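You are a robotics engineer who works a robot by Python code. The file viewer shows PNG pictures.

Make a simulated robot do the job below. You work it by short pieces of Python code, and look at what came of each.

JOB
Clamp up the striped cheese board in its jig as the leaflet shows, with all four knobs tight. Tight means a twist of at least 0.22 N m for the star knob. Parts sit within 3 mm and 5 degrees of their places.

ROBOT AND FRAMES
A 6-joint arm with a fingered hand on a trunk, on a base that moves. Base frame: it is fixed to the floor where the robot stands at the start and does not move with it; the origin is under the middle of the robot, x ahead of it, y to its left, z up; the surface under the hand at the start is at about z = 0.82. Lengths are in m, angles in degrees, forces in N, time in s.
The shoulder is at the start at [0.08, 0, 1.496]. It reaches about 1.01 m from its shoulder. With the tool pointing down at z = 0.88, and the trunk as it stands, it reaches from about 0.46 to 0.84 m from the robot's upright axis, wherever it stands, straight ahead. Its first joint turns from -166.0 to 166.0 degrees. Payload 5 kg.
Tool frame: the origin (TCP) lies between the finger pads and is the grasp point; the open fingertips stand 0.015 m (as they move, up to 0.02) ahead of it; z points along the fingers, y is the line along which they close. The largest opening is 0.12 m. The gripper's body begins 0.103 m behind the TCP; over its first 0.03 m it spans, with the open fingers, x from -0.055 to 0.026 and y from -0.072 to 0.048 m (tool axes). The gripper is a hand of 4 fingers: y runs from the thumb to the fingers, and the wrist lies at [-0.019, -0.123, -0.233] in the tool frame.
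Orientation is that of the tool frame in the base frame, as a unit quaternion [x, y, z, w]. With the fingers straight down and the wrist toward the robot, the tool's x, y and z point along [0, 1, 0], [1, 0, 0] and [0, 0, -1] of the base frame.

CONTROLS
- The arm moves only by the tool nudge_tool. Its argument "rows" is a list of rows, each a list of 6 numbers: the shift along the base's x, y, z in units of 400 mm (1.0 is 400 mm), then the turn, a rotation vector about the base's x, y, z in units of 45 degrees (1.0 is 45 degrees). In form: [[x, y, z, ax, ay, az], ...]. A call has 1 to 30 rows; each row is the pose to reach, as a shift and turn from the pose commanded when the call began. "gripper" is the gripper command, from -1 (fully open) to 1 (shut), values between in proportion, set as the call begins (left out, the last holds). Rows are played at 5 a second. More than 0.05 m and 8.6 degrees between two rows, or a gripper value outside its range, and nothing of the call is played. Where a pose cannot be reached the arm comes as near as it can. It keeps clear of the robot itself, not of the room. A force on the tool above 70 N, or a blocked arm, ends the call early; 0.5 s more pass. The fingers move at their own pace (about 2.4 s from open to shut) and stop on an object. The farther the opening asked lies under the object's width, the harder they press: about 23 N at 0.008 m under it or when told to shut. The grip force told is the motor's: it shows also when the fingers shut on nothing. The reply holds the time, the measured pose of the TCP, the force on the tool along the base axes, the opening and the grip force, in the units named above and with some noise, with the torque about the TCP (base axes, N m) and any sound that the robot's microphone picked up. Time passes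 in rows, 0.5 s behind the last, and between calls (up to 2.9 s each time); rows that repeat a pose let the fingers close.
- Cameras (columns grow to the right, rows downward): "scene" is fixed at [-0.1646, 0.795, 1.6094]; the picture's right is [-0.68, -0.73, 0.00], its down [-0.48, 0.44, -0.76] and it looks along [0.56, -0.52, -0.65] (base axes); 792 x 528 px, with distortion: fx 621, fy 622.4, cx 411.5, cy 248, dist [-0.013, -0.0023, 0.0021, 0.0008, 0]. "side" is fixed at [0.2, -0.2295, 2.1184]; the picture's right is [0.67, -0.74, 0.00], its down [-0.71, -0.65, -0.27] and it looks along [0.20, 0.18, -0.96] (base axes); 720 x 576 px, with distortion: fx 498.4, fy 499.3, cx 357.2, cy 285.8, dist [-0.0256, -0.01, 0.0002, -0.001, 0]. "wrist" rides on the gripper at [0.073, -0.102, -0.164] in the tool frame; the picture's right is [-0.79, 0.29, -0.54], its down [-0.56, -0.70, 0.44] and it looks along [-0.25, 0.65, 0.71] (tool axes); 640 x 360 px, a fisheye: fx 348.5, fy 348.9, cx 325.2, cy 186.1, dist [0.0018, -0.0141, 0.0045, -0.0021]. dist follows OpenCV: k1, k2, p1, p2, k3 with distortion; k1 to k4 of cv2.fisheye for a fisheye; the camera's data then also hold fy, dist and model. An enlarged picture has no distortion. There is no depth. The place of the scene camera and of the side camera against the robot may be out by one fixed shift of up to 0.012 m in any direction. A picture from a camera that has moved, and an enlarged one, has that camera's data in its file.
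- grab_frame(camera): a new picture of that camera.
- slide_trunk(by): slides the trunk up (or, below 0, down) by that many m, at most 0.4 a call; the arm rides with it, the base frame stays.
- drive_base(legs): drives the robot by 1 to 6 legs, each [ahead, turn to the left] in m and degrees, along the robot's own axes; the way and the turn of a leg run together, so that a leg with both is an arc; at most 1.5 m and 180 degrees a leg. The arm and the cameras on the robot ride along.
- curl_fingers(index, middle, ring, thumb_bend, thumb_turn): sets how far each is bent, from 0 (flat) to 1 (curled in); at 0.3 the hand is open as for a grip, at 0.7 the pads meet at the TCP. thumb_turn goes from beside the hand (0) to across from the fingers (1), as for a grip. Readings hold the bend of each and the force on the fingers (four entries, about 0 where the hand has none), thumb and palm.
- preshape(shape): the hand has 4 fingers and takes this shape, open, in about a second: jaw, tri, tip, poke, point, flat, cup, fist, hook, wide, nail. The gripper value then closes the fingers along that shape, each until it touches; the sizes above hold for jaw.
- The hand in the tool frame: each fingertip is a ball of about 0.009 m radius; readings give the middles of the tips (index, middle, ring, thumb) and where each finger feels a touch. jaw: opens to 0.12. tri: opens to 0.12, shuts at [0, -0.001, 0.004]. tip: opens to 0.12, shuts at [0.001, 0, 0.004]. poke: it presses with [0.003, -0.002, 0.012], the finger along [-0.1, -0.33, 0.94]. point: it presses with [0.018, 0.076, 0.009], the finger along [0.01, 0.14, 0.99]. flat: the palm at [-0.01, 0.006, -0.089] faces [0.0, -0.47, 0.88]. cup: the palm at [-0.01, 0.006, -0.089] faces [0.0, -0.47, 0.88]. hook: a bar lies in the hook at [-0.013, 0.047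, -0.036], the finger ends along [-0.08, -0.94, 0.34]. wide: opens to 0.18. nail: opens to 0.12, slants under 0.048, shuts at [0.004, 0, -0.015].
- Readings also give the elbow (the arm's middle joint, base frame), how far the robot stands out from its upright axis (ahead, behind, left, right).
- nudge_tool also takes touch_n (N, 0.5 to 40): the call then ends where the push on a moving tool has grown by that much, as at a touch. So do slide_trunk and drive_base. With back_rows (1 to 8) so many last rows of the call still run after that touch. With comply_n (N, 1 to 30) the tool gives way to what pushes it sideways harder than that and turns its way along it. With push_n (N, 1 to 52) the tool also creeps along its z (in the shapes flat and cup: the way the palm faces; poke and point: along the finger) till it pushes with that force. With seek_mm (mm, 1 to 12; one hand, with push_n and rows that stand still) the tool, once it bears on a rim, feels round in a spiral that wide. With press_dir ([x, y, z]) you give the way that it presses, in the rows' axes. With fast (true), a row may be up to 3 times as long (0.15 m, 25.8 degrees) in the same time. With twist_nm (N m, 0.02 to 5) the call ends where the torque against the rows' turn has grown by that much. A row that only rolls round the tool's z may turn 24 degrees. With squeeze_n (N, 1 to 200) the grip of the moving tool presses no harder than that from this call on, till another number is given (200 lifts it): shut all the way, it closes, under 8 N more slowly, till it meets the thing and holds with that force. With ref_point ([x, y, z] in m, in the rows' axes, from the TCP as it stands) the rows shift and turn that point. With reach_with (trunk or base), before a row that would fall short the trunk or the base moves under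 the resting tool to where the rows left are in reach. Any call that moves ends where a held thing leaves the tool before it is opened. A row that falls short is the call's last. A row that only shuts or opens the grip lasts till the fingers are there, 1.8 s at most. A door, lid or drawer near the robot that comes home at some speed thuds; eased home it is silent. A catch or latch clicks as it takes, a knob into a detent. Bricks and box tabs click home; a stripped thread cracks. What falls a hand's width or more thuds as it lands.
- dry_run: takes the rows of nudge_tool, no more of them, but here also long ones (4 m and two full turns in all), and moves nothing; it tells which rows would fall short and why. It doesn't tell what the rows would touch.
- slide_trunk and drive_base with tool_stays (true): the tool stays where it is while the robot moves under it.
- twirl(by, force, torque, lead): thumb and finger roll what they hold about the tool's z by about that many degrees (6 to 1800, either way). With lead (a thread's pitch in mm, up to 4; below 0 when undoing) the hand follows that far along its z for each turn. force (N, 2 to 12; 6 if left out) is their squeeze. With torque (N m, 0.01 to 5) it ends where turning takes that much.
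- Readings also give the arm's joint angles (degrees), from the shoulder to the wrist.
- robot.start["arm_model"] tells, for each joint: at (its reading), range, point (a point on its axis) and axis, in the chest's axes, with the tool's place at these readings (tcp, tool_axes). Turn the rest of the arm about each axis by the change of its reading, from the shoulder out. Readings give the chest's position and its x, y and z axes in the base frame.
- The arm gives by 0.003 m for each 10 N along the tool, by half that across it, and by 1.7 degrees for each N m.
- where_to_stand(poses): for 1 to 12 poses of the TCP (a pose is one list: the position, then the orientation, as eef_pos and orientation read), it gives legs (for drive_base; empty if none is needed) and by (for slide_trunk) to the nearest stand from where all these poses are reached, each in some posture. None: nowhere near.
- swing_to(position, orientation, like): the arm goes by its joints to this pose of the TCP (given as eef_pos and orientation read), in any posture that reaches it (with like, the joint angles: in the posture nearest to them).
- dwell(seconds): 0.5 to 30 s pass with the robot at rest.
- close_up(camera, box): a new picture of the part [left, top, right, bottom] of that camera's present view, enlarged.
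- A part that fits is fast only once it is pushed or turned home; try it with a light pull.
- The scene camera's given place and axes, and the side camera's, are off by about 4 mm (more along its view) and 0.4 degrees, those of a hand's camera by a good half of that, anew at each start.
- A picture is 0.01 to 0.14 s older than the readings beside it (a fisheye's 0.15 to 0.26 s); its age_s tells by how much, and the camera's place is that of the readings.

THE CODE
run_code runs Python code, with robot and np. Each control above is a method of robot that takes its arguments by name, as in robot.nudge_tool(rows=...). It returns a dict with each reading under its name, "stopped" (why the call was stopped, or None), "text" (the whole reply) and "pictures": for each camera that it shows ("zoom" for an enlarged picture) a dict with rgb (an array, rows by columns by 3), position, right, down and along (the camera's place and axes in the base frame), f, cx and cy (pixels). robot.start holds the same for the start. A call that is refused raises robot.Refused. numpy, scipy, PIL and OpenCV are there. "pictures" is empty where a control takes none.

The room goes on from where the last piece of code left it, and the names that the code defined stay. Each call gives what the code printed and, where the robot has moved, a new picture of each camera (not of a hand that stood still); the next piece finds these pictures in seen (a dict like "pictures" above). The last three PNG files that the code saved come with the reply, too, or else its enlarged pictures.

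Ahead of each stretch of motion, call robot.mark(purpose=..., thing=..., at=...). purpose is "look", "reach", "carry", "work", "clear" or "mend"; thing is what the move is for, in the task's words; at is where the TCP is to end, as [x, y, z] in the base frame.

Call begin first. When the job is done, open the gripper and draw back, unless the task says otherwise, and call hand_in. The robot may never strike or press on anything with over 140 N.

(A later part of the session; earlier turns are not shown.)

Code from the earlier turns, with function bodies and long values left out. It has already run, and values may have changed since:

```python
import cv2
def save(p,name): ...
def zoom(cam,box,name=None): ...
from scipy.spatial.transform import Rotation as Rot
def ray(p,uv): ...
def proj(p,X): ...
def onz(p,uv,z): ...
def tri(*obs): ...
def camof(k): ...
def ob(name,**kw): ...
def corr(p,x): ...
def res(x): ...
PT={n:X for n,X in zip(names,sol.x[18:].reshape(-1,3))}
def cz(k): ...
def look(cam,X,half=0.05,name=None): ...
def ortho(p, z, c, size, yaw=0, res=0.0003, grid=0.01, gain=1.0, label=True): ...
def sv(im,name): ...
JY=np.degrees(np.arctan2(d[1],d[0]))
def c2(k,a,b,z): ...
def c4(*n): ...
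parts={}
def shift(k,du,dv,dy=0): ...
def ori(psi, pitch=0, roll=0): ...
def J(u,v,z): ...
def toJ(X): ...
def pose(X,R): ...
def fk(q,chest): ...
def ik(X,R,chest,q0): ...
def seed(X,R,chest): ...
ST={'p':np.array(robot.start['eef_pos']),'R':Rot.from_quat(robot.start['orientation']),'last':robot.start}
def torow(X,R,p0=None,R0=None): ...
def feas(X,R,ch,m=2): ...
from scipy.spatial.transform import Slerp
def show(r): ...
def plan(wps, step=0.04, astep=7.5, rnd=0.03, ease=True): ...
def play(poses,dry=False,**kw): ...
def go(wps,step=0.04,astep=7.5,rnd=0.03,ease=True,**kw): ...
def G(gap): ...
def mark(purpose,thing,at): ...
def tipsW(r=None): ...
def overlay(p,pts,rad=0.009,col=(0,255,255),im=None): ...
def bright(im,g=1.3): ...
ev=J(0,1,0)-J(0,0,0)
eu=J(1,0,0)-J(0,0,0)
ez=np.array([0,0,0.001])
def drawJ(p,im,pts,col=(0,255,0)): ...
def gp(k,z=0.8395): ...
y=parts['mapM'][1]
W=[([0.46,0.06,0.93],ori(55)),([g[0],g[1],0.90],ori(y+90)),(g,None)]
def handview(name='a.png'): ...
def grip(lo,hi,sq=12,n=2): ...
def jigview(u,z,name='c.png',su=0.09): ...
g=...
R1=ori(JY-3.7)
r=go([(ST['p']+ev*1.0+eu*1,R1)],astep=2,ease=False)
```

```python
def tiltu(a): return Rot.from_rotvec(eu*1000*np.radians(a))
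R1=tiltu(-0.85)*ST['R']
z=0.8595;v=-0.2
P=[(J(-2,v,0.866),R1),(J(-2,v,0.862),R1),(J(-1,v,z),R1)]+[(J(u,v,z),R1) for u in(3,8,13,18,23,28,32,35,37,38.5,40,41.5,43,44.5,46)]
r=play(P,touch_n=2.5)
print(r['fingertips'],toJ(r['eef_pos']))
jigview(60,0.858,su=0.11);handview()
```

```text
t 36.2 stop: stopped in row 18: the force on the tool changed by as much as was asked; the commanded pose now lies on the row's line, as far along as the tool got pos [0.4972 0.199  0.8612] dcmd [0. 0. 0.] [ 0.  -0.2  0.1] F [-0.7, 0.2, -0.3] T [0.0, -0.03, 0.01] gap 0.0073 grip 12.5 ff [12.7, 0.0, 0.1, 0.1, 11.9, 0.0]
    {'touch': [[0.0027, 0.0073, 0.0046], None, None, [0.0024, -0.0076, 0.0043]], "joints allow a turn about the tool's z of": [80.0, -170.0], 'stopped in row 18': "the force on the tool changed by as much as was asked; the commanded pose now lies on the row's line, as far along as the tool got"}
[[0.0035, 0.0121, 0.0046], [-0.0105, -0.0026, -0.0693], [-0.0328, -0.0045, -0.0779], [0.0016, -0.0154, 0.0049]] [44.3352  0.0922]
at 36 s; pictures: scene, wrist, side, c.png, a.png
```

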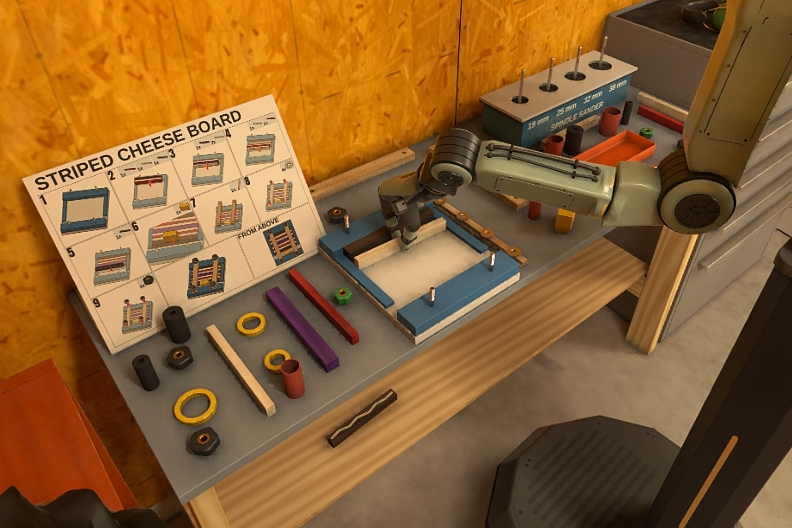

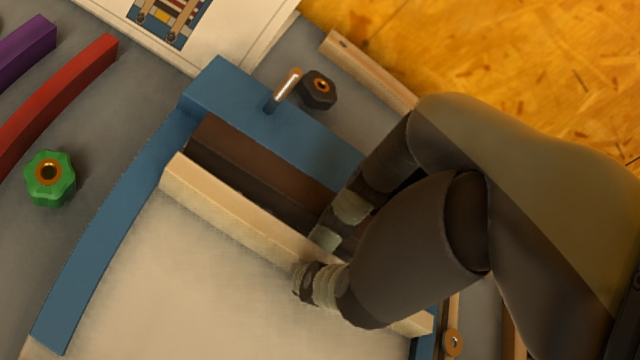

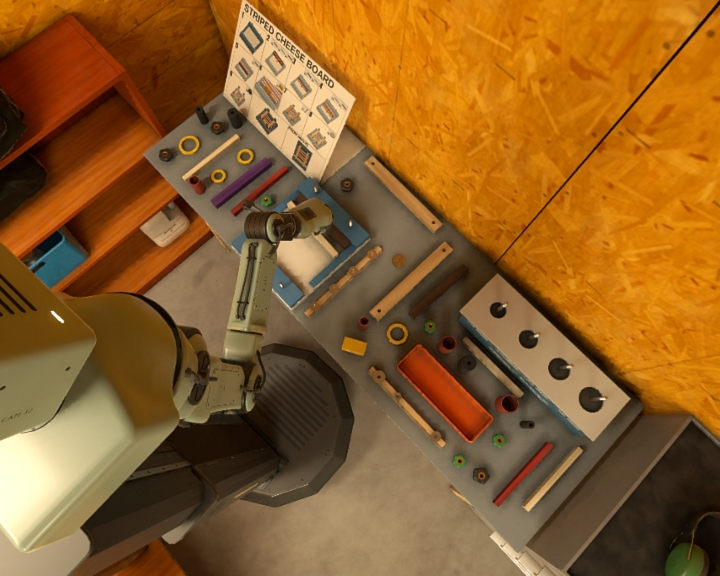

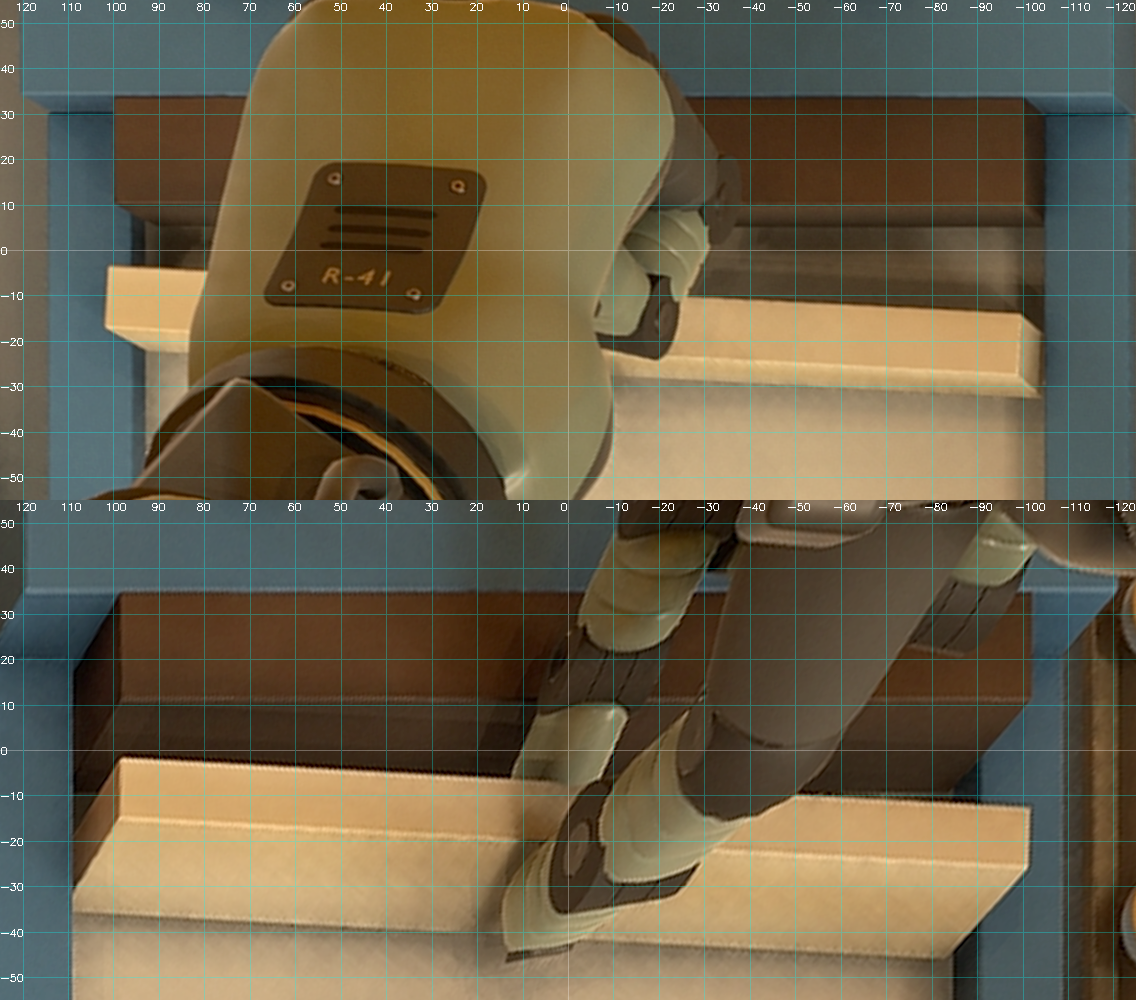

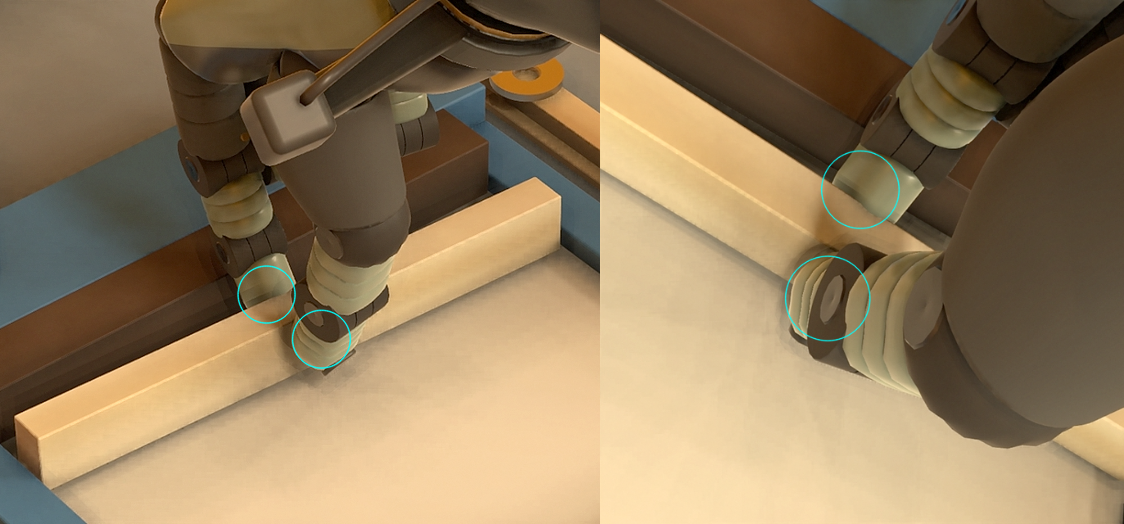

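```python
p1=ST['p']-eu*4.5-ez*2.4;R1=Rot.from_euler('z',3,degrees=True)*ST['R']
r=play([(ST['p']-eu*2.5-ez*1,Rot.from_euler('z',1.5,degrees=True)*ST['R']),(p1,R1)])
g=gp('redL');y=parts['redL'][1]
mark('clear','first light strip',p1+ez*70)
r=play([(p1,R1)]+plan([(p1+ez*35,None)],step=0.02,ease=False),gripper=G(0.019))
jigview(60,0.858,su=0.11)
W=[(p1+ez*75+ev*15,ori(5)),([g[0],g[1]-0.02,0.925],ori(y+85)),([g[0],g[1],0.89],ori(y+90)),(g,None)]
go(W,dry=True)
print(toJ(PT['green']),g,PT['green'])
```

```text
t 37.0 stop: None pos [0.4932 0.1986 0.8609] dcmd [ 0.5 -0.7  2.1] [ 0.  -0.3 -0.1] F [2.0, 0.2, 2.3] T [0.02, -0.02, -0.06] gap 0.0078 grip 11.9 ff [12.7, 0.1, 0.1, 0.1, 11.7, 0.1]
    {'touch': [[0.0034, 0.006, 0.0056], None, None, [0.0023, -0.0078, 0.0045]], "joints allow a turn about the tool's z of": [90.0, -170.0]}
t 38.9 stop: None pos [0.4921 0.1985 0.8942] dcmd [-0.6 -0.8  0.4] [ 0.1 -0.2 -0.2] F [1.3, -0.7, 0.5] T [0.04, -0.01, -0.05] gap 0.0193 grip 0.1 ff [0.0, 0.0, 0.1, 0.0, 0.0, 0.1]
    {"joints allow a turn about the tool's z of": [70.0, -140.0]}
15 every row is in reach

[ 11.2082 157.1874] [0.4864 0.3962 0.8395] [0.4755 0.3581 0.842 ]
at 39 s; pictures: scene, wrist, side, c.png
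```

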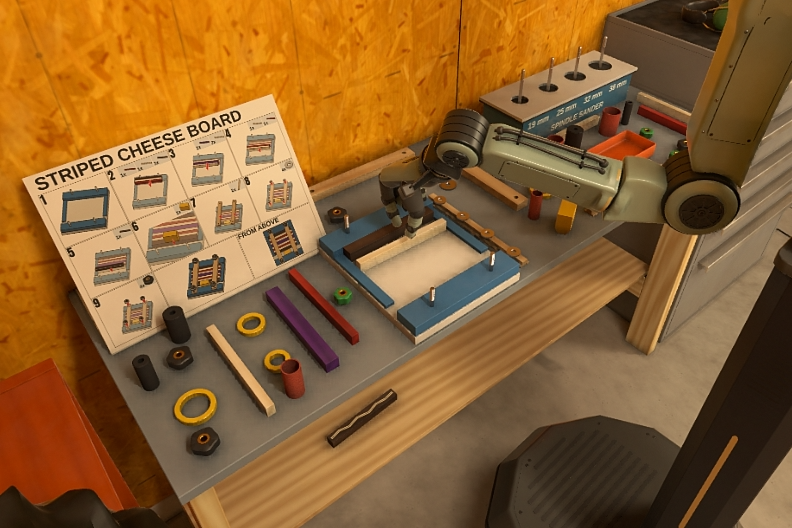

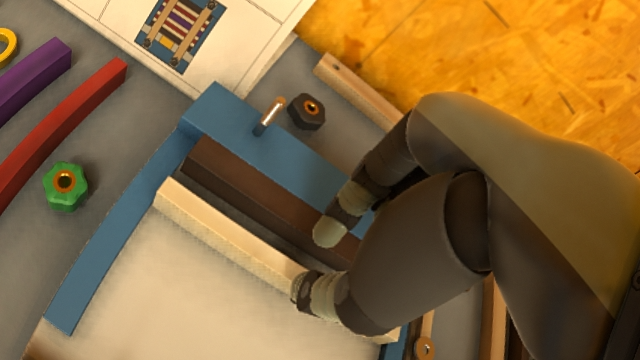

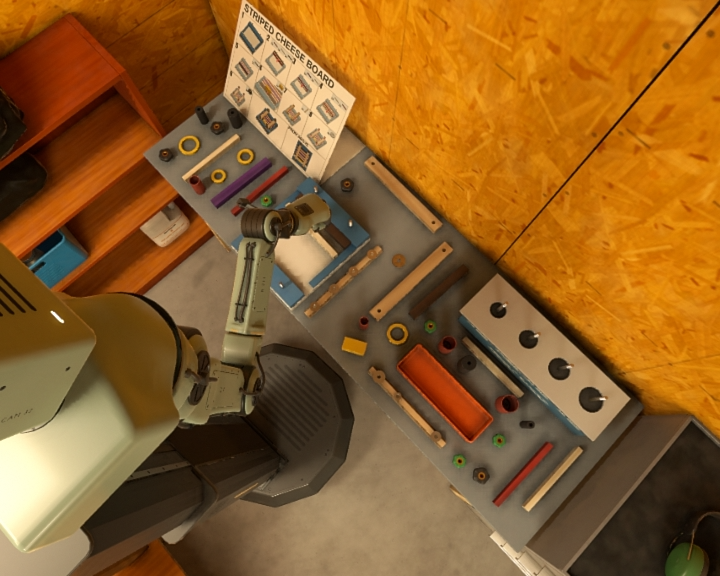

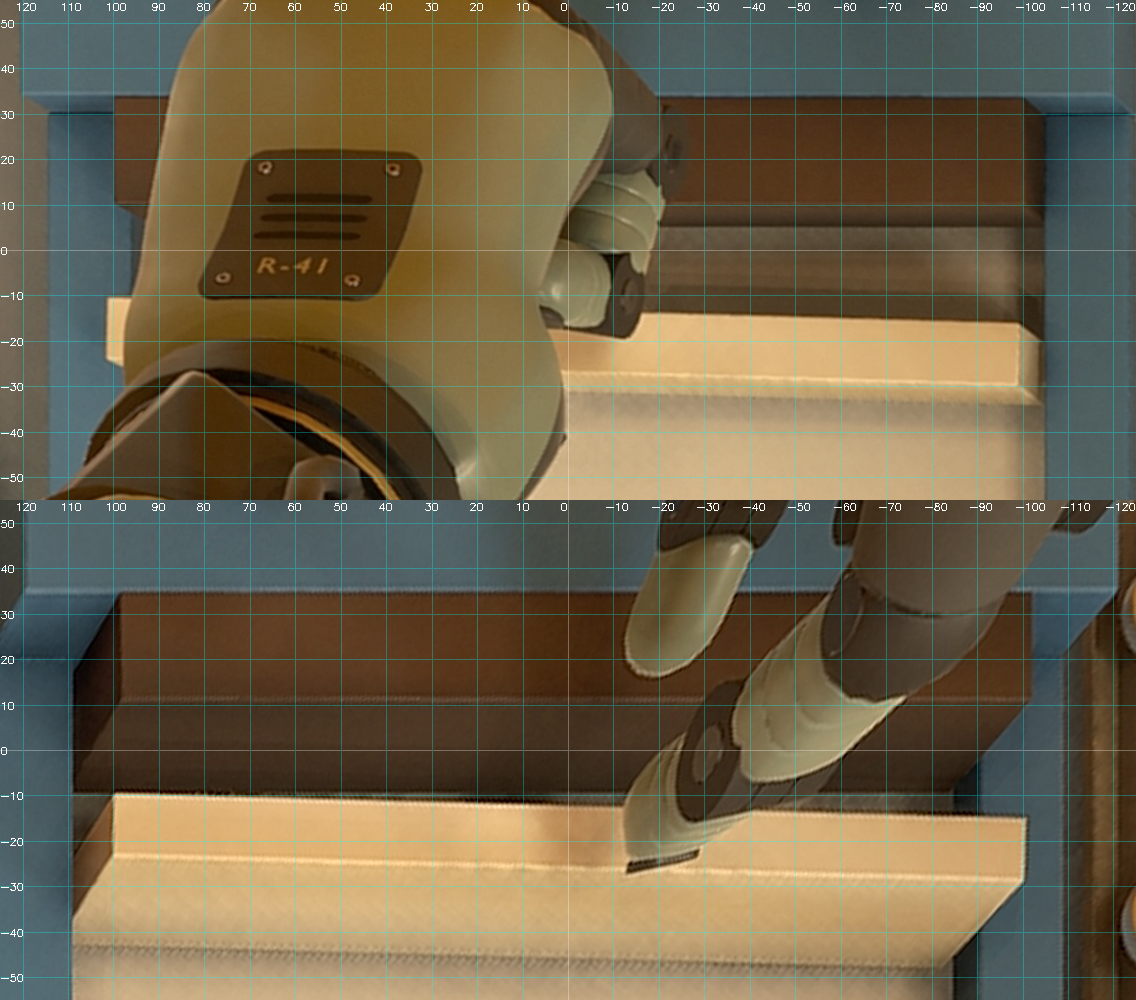

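```python
c,y=parts['redL']
ims=[ortho(look(cam,c,0.11),0.841,c,(0.22,0.16),y,res=0.0003,gain=1.3) for cam in('side','scene')]
sv(np.hstack(ims),'a.png')
```

```text
at 39 s; pictures: a.png
```

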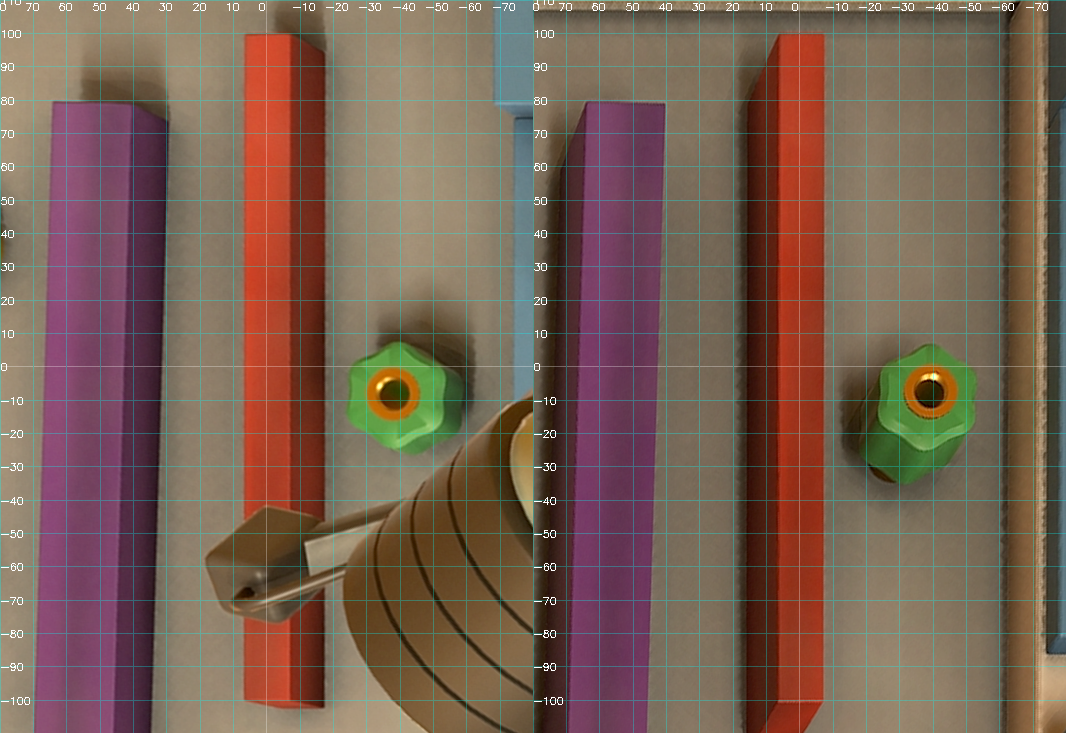

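```python
def along(k,s,l=0,z=0.8395):
    c,y=parts[k];a=np.radians(y);return np.array([c[0]+(s*np.cos(a)-l*np.sin(a))/1000,c[1]+(s*np.sin(a)+l*np.cos(a))/1000,z])
g=along('redL',17,1);y=parts['redL'][1]
mark('reach','first red strip',g)
p1=ST['p'].copy()
W=[([p1[0],p1[1]+0.03,0.925],ori(12)),([g[0],g[1]-0.03,0.92],ori(y+80)),([g[0],g[1],0.89],ori(y+90)),(g+ez*16,None)]
r=go(W,gripper=G(0.023));print(r['fingertips'])
c=parts['redL'][0]
print((tipsW()[[0,3]]-c)@np.array([[np.cos(np.radians(y)),-np.sin(np.radians(y))],[np.sin(np.radians(y)),np.cos(np.radians(y))],[0,0]])*1000)
handview()
```

```text
t 42.2 stop: None pos [0.5019 0.3965 0.856 ] dcmd [-1.5  0.4  0.5] [ 0.2  0.1 -0.1] F [-0.6, -0.1, -0.2] T [-0.01, -0.04, 0.0] gap 0.0212 grip 0.1 ff [0.0, 0.0, 0.0, 0.0, 0.0, 0.0]
    {"joints allow a turn about the tool's z of": [160.0, -50.0]}
[[0.0016, 0.02, 0.0048], [-0.0113, -0.0041, -0.056], [-0.0335, -0.0083, -0.0666], [-0.0002, -0.0224, 0.0032]]
[[ 13.8534  21.3315]
 [ 15.5796 -21.0777]]
at 42 s; pictures: scene, wrist, side, a.png
```

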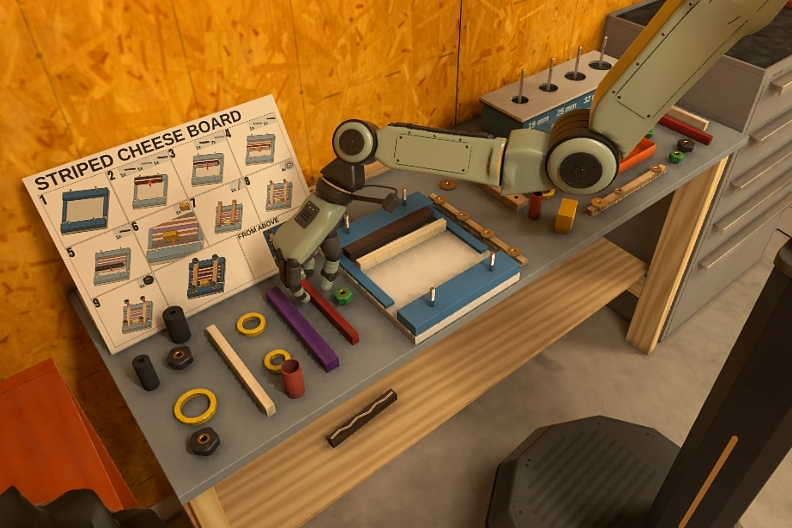

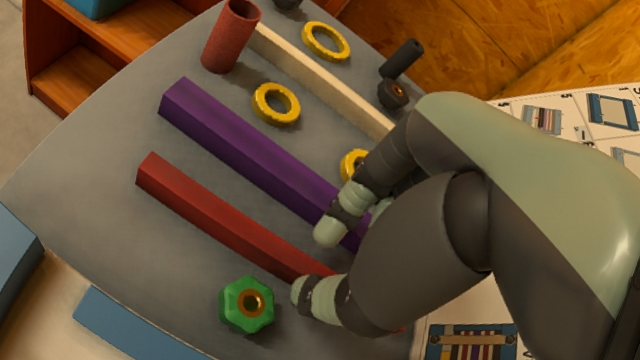

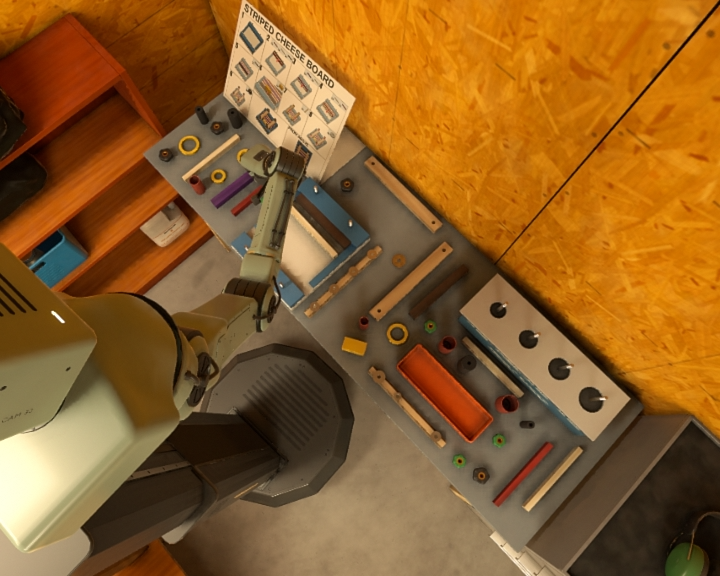

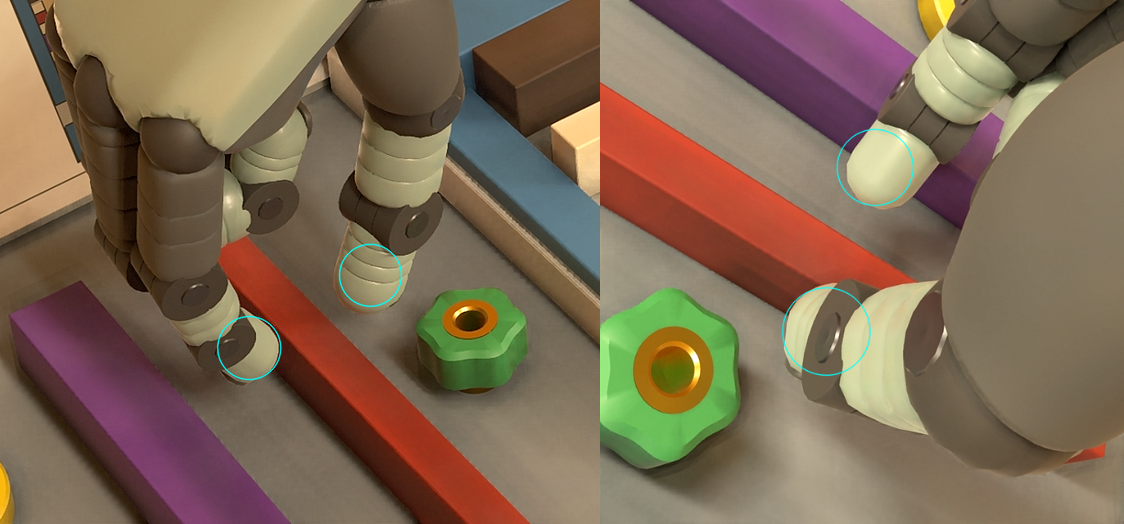

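```python
g=along('redL',19,0.8,0.8392)
r=go([(g,ori(y+87))],step=0.007,ease=False)
if grip(0.004,0.017,sq=16):
    mark('carry','first red strip',J(26,-17,0.858))
    r=go([(g+ez*30,None)],step=0.012)
    print(r['fingertips'],r['touch'])
    c=parts['redL'][0]
    ims=[ortho(look(cam,c+ez*30,0.11),0.8705,c,(0.23,0.07),y,res=0.0003,gain=1.3) for cam in('side','scene')]
    sv(np.hstack(ims),'a.png')
```

```text
t 43.1 stop: None pos [0.5039 0.3954 0.8389] dcmd [-1.5 -0.3 -0.3] [-0.2 -0.1  0.1] F [0.5, -0.3, -0.4] T [0.02, 0.03, 0.03] gap 0.0212 grip 0.0 ff [0.0, 0.1, 0.0, 0.0, 0.0, 0.0]
    {"joints allow a turn about the tool's z of": [150.0, -50.0]}
t 44.6 stop: None pos [0.5037 0.3955 0.8391] dcmd [-1.7 -0.2 -0.1] [-0.1 -0.2  0.1] F [0.3, -0.5, 0.2] T [-0.01, -0.04, 0.01] gap 0.0071 grip 15.5 ff [15.4, 0.1, 0.0, 0.0, 15.6, 0.0]
    {'mean force': [-0.12, 0.14, -0.07], 'touch': [[0.0026, 0.007, 0.0057], None, None, [0.0011, -0.006, 0.0045]], "joints allow a turn about the tool's z of": [150.0, -50.0]}
t 45.9 stop: None pos [0.5041 0.3959 0.8685] dcmd [-1.3  0.2 -0.7] [-0.1 -0.2  0.1] F [-0.1, 0.2, 0.6] T [-0.06, -0.05, 0.01] gap 0.0071 grip 15.8 ff [15.4, 0.0, 0.0, 0.0, 15.4, 0.0]
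    {'touch': [[0.0031, 0.0076, 0.0053], None, None, [0.0014, -0.006, 0.0033]], "joints allow a turn about the tool's z of": [160.0, -60.0]}
[[0.0035, 0.0132, 0.0051], [-0.0112, -0.002, -0.0689], [-0.0335, -0.0048, -0.0767], [0.0003, -0.0138, 0.0043]] [[0.0031, 0.0076, 0.0053], None, None, [0.0014, -0.006, 0.0033]]
at 46 s; pictures: scene, wrist, side, a.png
```

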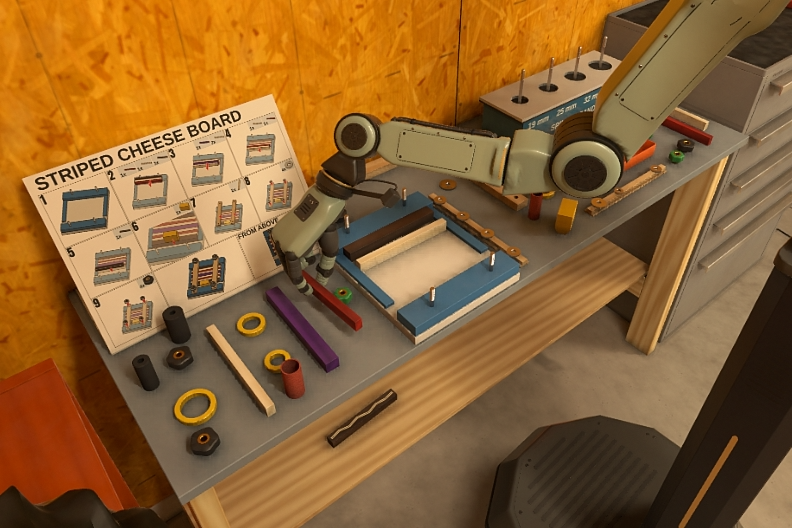

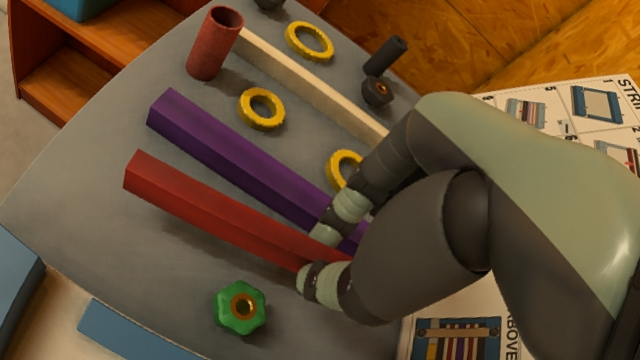

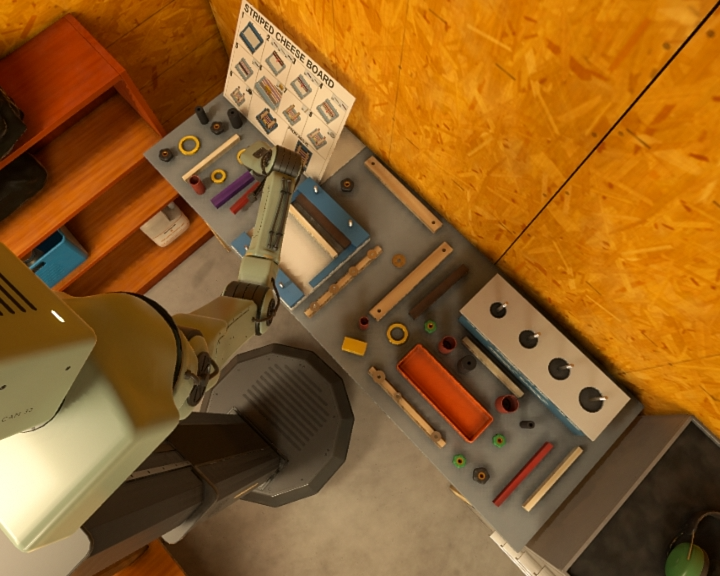

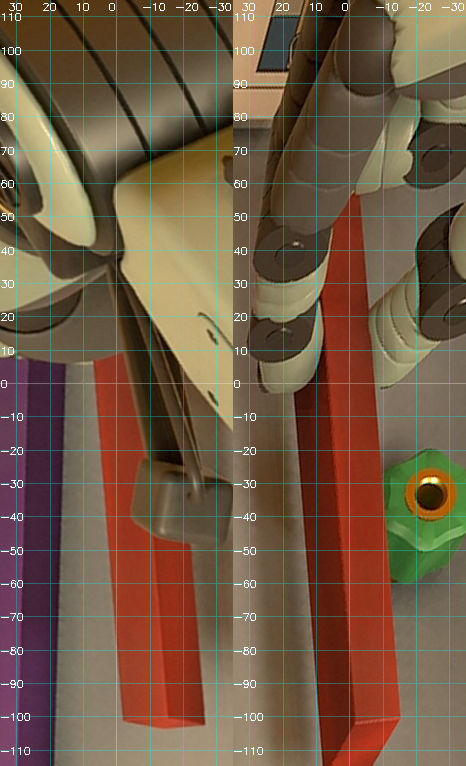

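```python
g=ST['p'].copy()
r=go([(g+ez*55-eu*8,ori(75)),(J(2,60,0.93),ori(25)),(J(2,-18,0.925),ori(JY-7.5)),(J(2,-18,0.870),None)])
print(r['fingertips'],toJ(r['eef_pos']))
jigview(2,0.871,su=0.06)
```

```text
t 49.5 stop: None pos [0.4518 0.1832 0.8702] dcmd [-1.9 -0.8  0.2] [-0.2  0.3  0. ] F [-0.4, 0.5, -0.3] T [-0.02, 0.03, 0.02] gap 0.0069 grip 16.3 ff [15.9, 0.0, 0.0, 0.0, 15.9, 0.0]
    {'touch': [[0.0029, 0.0068, 0.005], None, None, [0.001, -0.0058, 0.0037]], "joints allow a turn about the tool's z of": [70.0, -150.0]}
[[0.0035, 0.0132, 0.0051], [-0.0112, -0.002, -0.0689], [-0.0335, -0.0048, -0.0767], [0.0008, -0.0141, 0.0042]] [  0.1892 -18.9323]
at 50 s; pictures: scene, wrist, side, c.png
```

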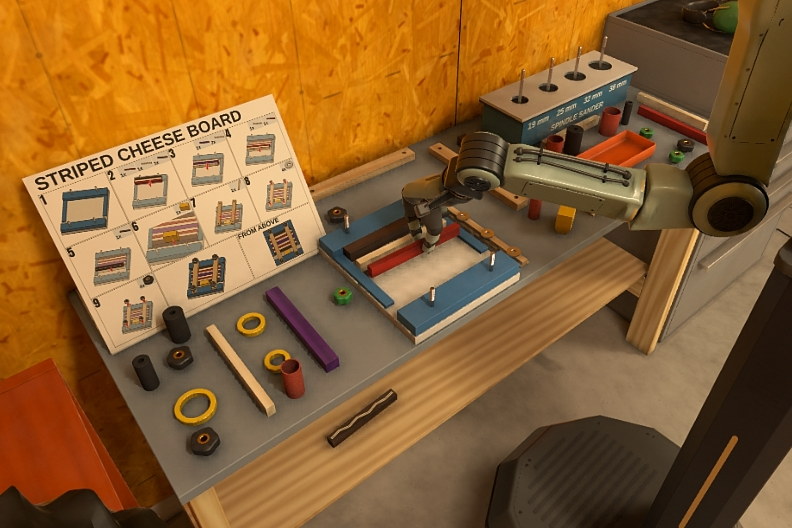

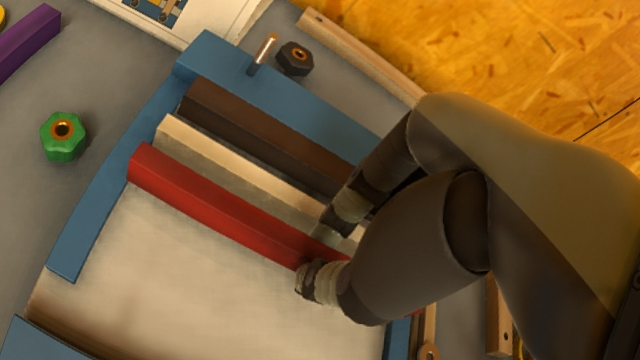

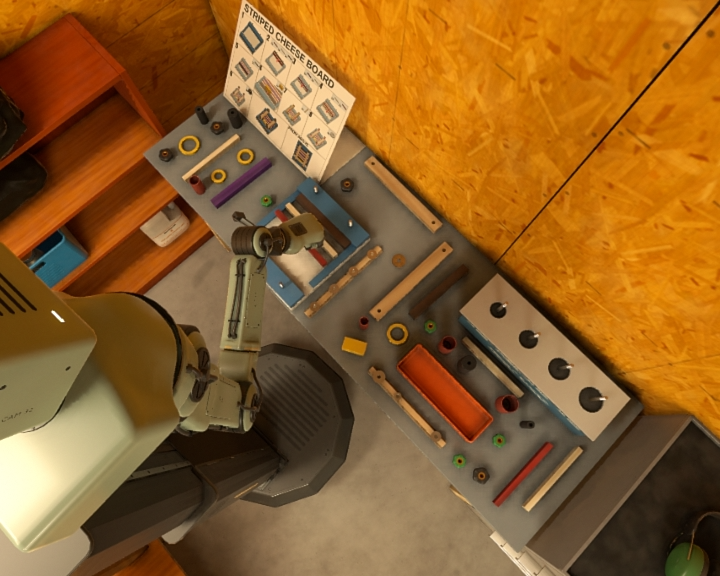

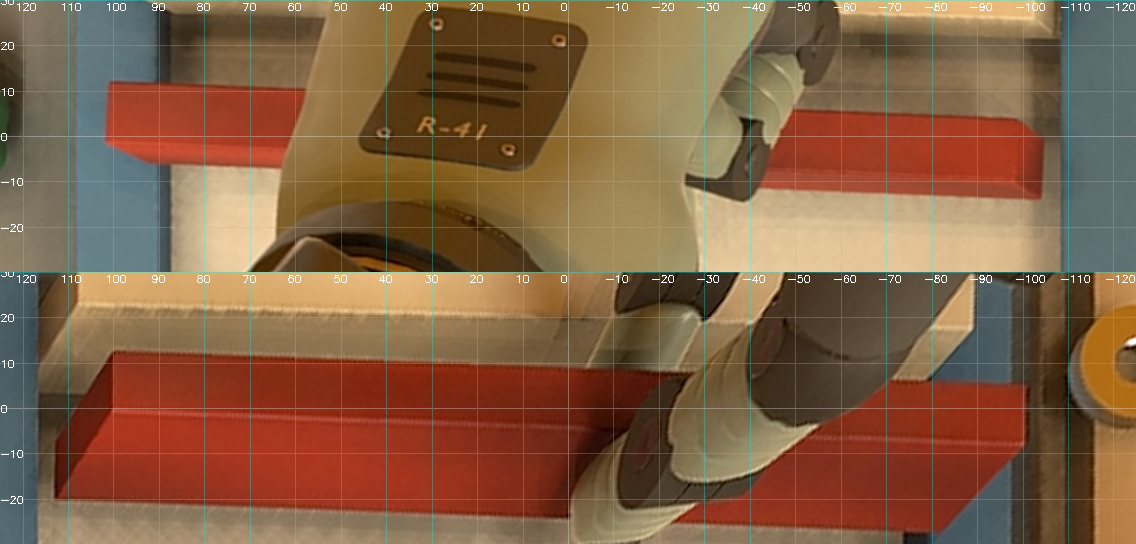

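```python
def pushplace(u0,v,z,R1,ustop,dz=2.7,back=4.5):
    z0=ST['p'][2]
    Rh=Slerp([0,1],Rot.concatenate([ST['R'],R1]))(0.6)
    P=[(J(u0,v,z0-(z0-z)*0.25),Rh),(J(u0,v,z0-(z0-z)*0.65),R1),(J(u0+1.5,v,z),R1)]
    u=u0+1.5
    while u<ustop+2.5:
        u+=5 if u<ustop-10 else (3 if u<ustop-5 else 1.5);P.append((J(u,v,z),R1))
    P+=[(J(u-back*0.7,v,z-dz*0.0003),R1),(J(u-back,v,z-dz*0.001),R1)]
    r=play(P,touch_n=2.5,back_rows=2);print(toJ(r['eef_pos']));return r
R1=ori(JY-7.5+2.4)
r=pushplace(2,-18.5,0.8595,R1,29)
jigview(50,0.859,su=0.10)
```

```text
t 53.2 stop: None pos [0.4757 0.1805 0.8578] dcmd [-3.9 -1.1  1. ] [ 0.2 -0.4 -0.2] F [-0.6, -2.4, 1.1] T [-0.04, -0.01, -0.01] gap 0.0076 grip 15.8 ff [16.5, 0.0, 0.0, 0.0, 16.6, 0.0]
    {'touch': [[0.0024, 0.0069, 0.0051], None, None, [0.003, -0.0066, 0.004]], "joints allow a turn about the tool's z of": [80.0, -160.0], 'a touch in row 12; it went on from row 13': ''}
[ 24.2215 -19.9063]
at 53 s; pictures: scene, wrist, side, c.png
```

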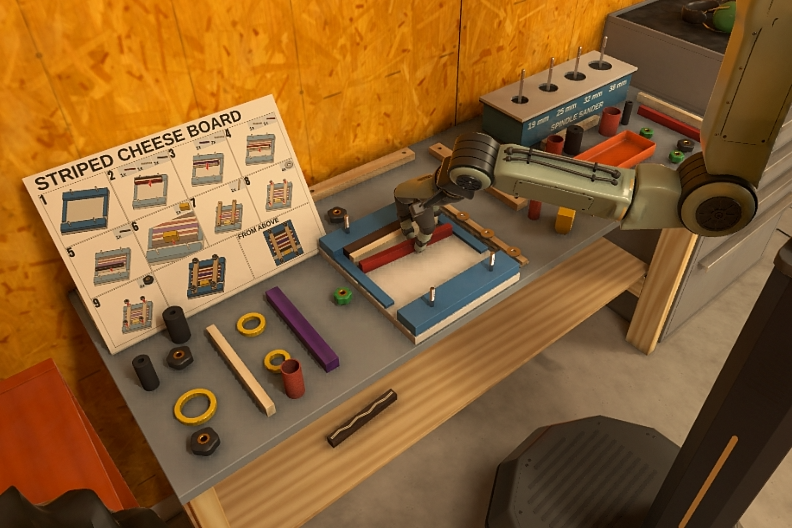

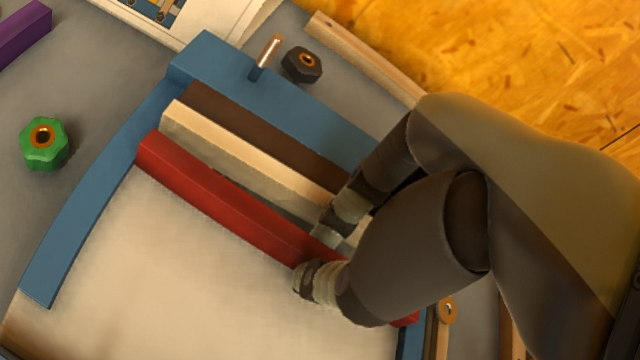

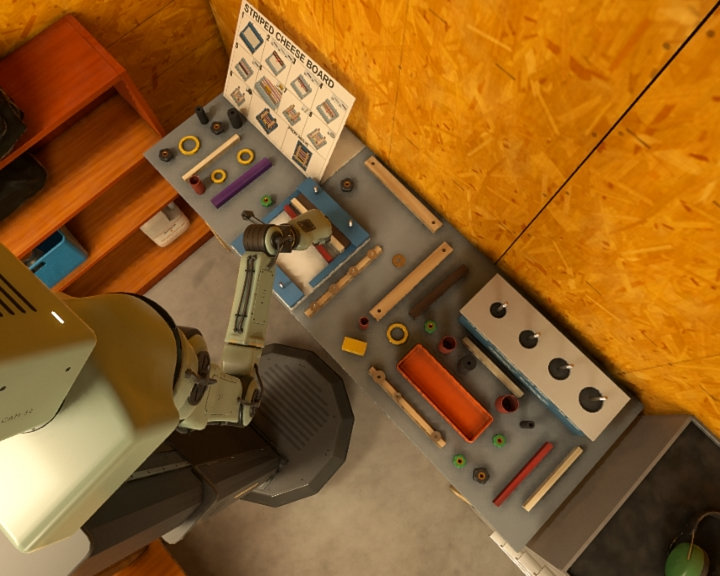

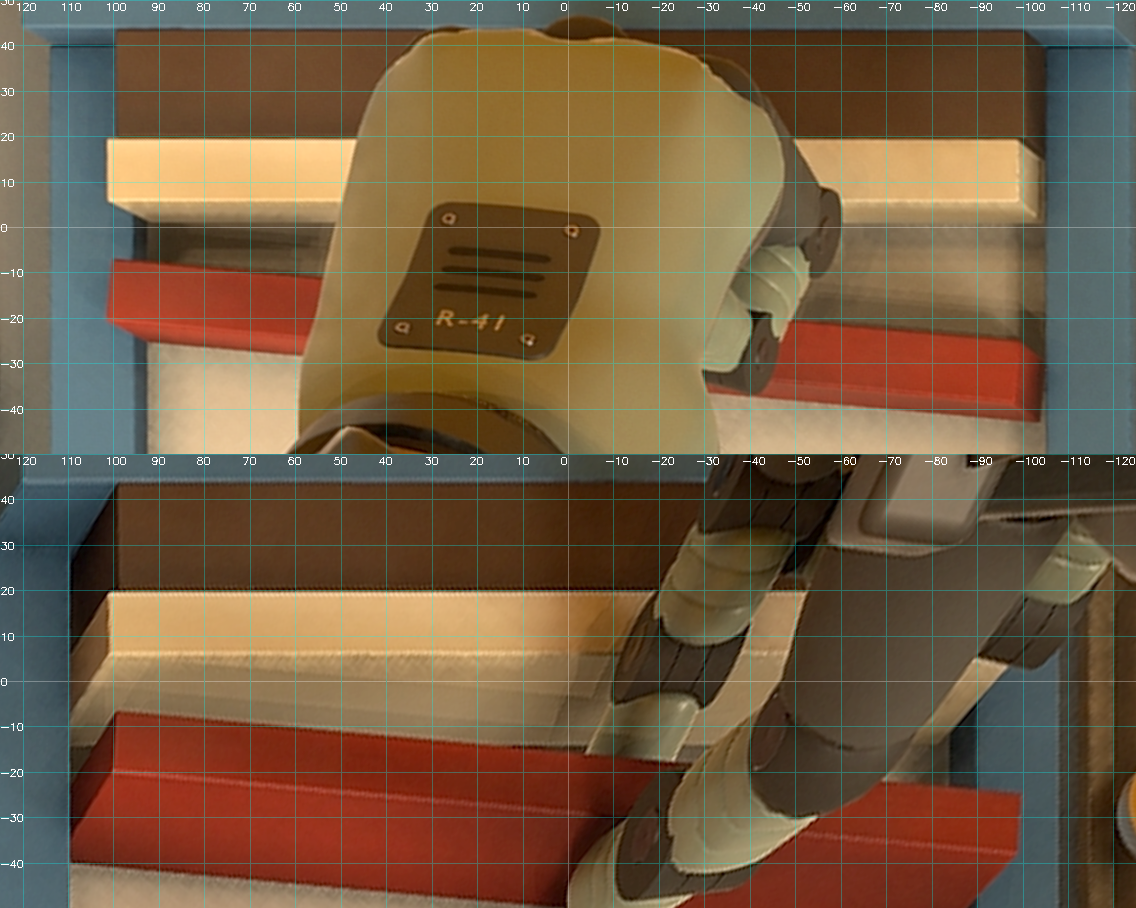

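```python
_play=play
def play(poses,dry=False,**kw):
    r=_play(poses,dry,**kw)
    if r and any(k.startswith('a touch') for k in r): ST['p']=np.array(r['eef_pos'])
    return r
ST['p']=np.array(ST['last']['eef_pos'])
def release(thing,gap,W,purpose_thing=None,g=None,gap2=None):
    p1=ST['p'].copy();mark('clear',thing,p1+ez*35)
    return play([(p1,ST['R'])]+plan([(p1+ez*35,None)],step=0.02,ease=False),gripper=G(gap))
def fetch(thing,old,gap,W,dry=False):
    # open in place, rise, and travel on in the same call
    p1=ST['p'].copy();R=ST['R']
    P=[(p1,R),(p1+ez*8,R)];ST['p']=p1+ez*8;P+=plan(W,ease=True);ST['p']=p1
    if dry: return play(P,dry=True)
    mark('reach',thing,W[-1][0]);return play(P,gripper=G(gap))
g=along('mapL',1.5,0.5,0.8395);y=parts['mapL'][1];p1=ST['p'].copy()
W=[(p1+ez*65,None),([g[0],g[1]-0.05,0.925],ori(y+80)),([g[0],g[1],0.90],ori(y+87)),(g,None)]
fetch('second light strip','first red strip',0.022,W,dry=True)
r=fetch('second light strip','first red strip',0.022,W)
def tipsrel(k):
    c,y=parts[k];a=np.radians(y);return np.c_[(tipsW()[[0,3]]-c)@np.array([[np.cos(a),-np.sin(a)],[np.sin(a),np.cos(a)],[0,0]])*1000,tipsW()[[0,3],2]]
print(tipsrel('mapL'));handview();jigview(50,0.859,su=0.10)
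```

```text
19 every row is in reach

t 58.5 stop: None pos [0.4666 0.5755 0.8377] dcmd [-0.6  2.6 -1.8] [0.  0.  0.1] F [-0.4, 0.9, 0.0] T [-0.01, -0.02, -0.02] gap 0.0201 grip 0.1 ff [0.0, 0.0, 0.0, 0.0, 0.1, 0.0]
    {"joints allow a turn about the tool's z of": [80.0, -10.0]}
[[  1.1522  22.6097   0.8329]
 [ -0.1151 -18.1785   0.8336]]
at 58 s; pictures: scene, wrist, side, a.png, c.png
```

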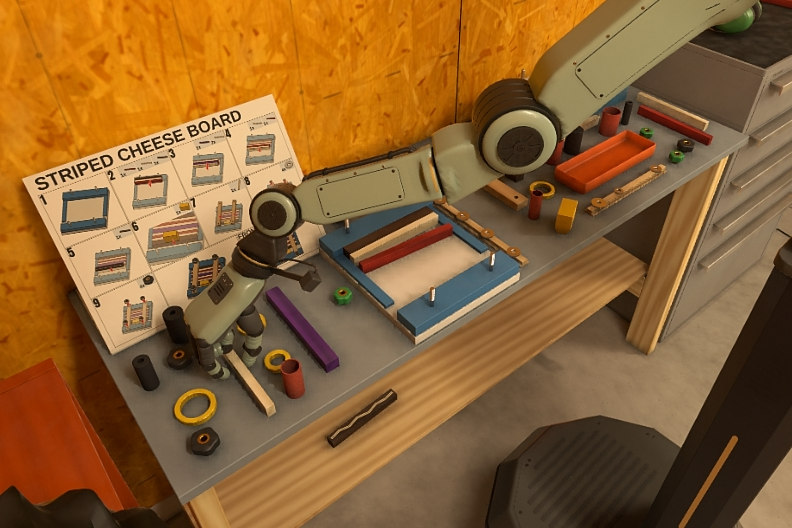

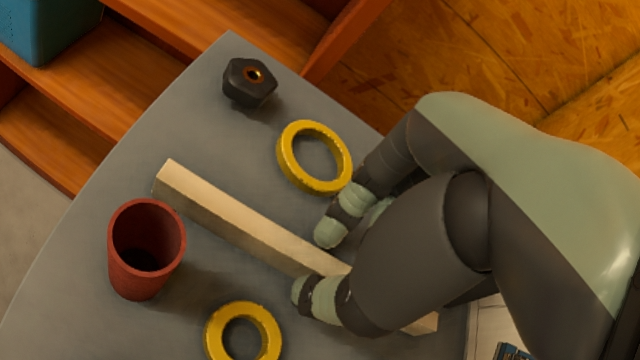

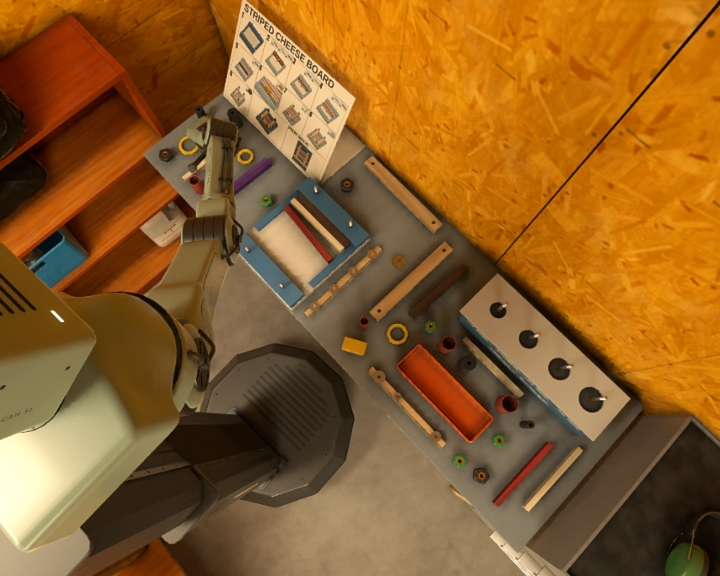

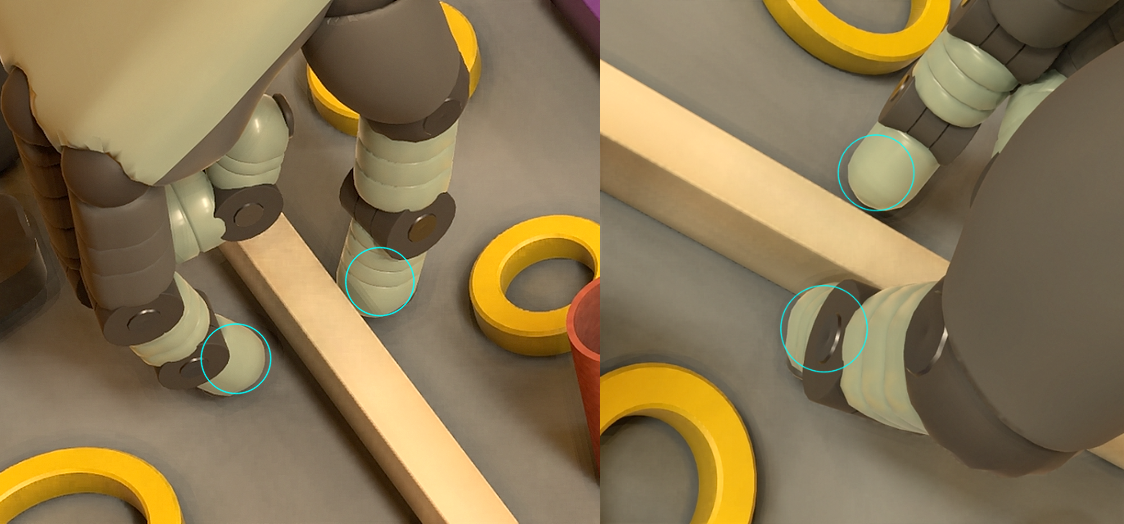

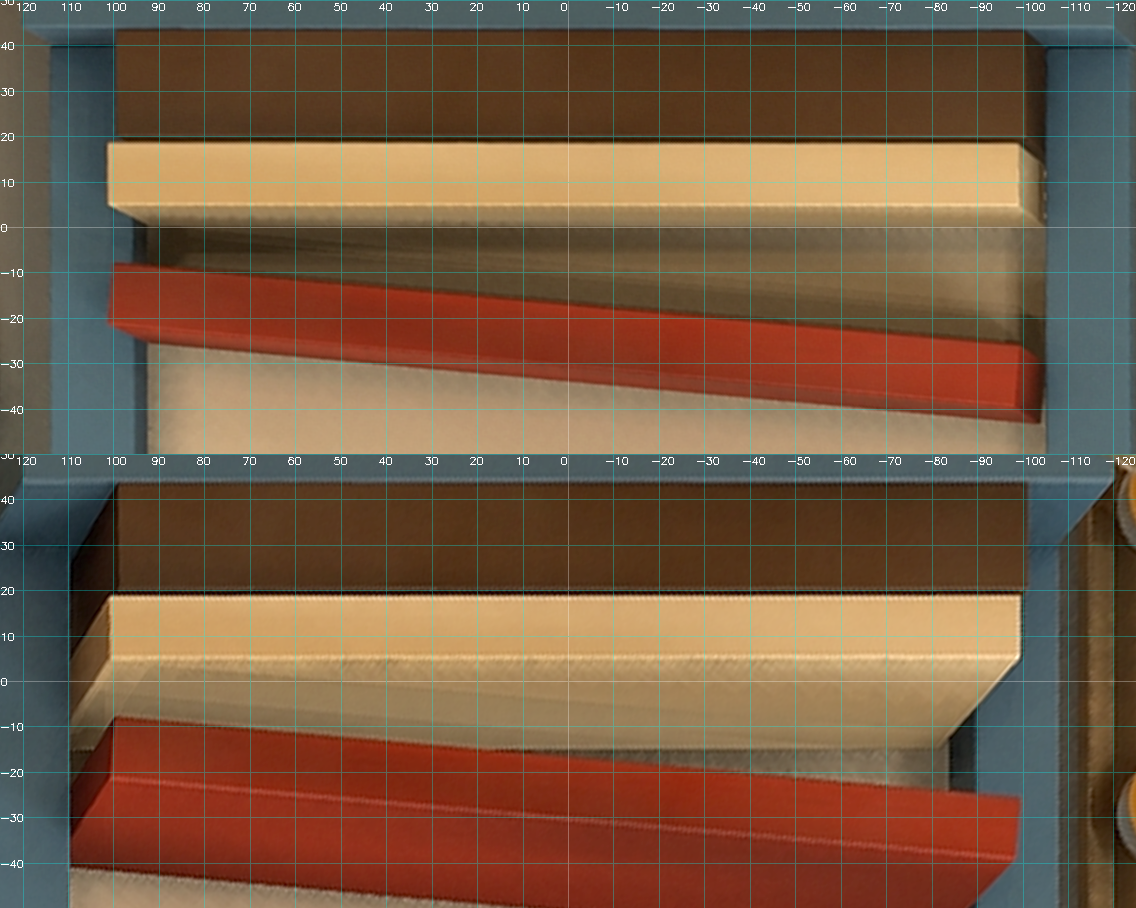

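```python
p1=ST['p']+np.array([0,-0.0015,0.001])
r=play([(p1,ST['R'])]*3,gripper=1,squeeze_n=11)
print(r['fingertips'])
if 0.004<r['finger_gap']<0.017:
    mark('carry','second light strip',J(11,0,0.858))
    r=go([(p1+ez*82,None),(J(-8,130,0.93),ori(25)),(J(-11,-1,0.925),ori(JY-3)),(J(-11,-1,0.870),None)])
    print(r['fingertips'],toJ(r['eef_pos']))
    jigview(-11,0.872,su=0.06)
```

```text
t 59.5 stop: None pos [0.4678 0.5738 0.8387] dcmd [ 0.6  2.4 -1.8] [-0.1  0.   0.1] F [0.5, -0.9, 0.6] T [0.02, 0.0, 0.04] gap 0.0079 grip 10.5 ff [8.4, 0.0, 0.0, 0.0, 8.4, 0.1]
    {'mean force': [0.03, -0.16, 0.16], 'touch': [[0.0022, 0.0061, 0.0049], None, None, [0.0007, -0.0076, 0.0037]], "joints allow a turn about the tool's z of": [80.0, -10.0]}
[[0.0029, 0.0117, 0.0049], [-0.011, -0.0043, -0.0585], [-0.033, -0.0083, -0.0681], [0.0002, -0.0164, 0.0046]]
t 63.4 stop: None pos [0.4421 0.2039 0.8696] dcmd [ 0.2  2.  -0.4] [ 0.2 -0.   0.1] F [0.3, -0.1, -1.4] T [-0.04, -0.02, 0.02] gap 0.0082 grip 10.6 ff [10.7, 0.0, 0.1, 0.0, 10.7, 0.1]
    {'touch': [[0.0018, 0.006, 0.0055], None, None, [0.0012, -0.0078, 0.0037]], "joints allow a turn about the tool's z of": [70.0, -150.0]}
[[0.0013, 0.0122, 0.0053], [-0.0108, -0.0033, -0.0695], [-0.0333, -0.0053, -0.0779], [0.0001, -0.0152, 0.0027]] [-10.9745   1.0165]
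at 63 s; pictures: scene, wrist, side, c.png
```

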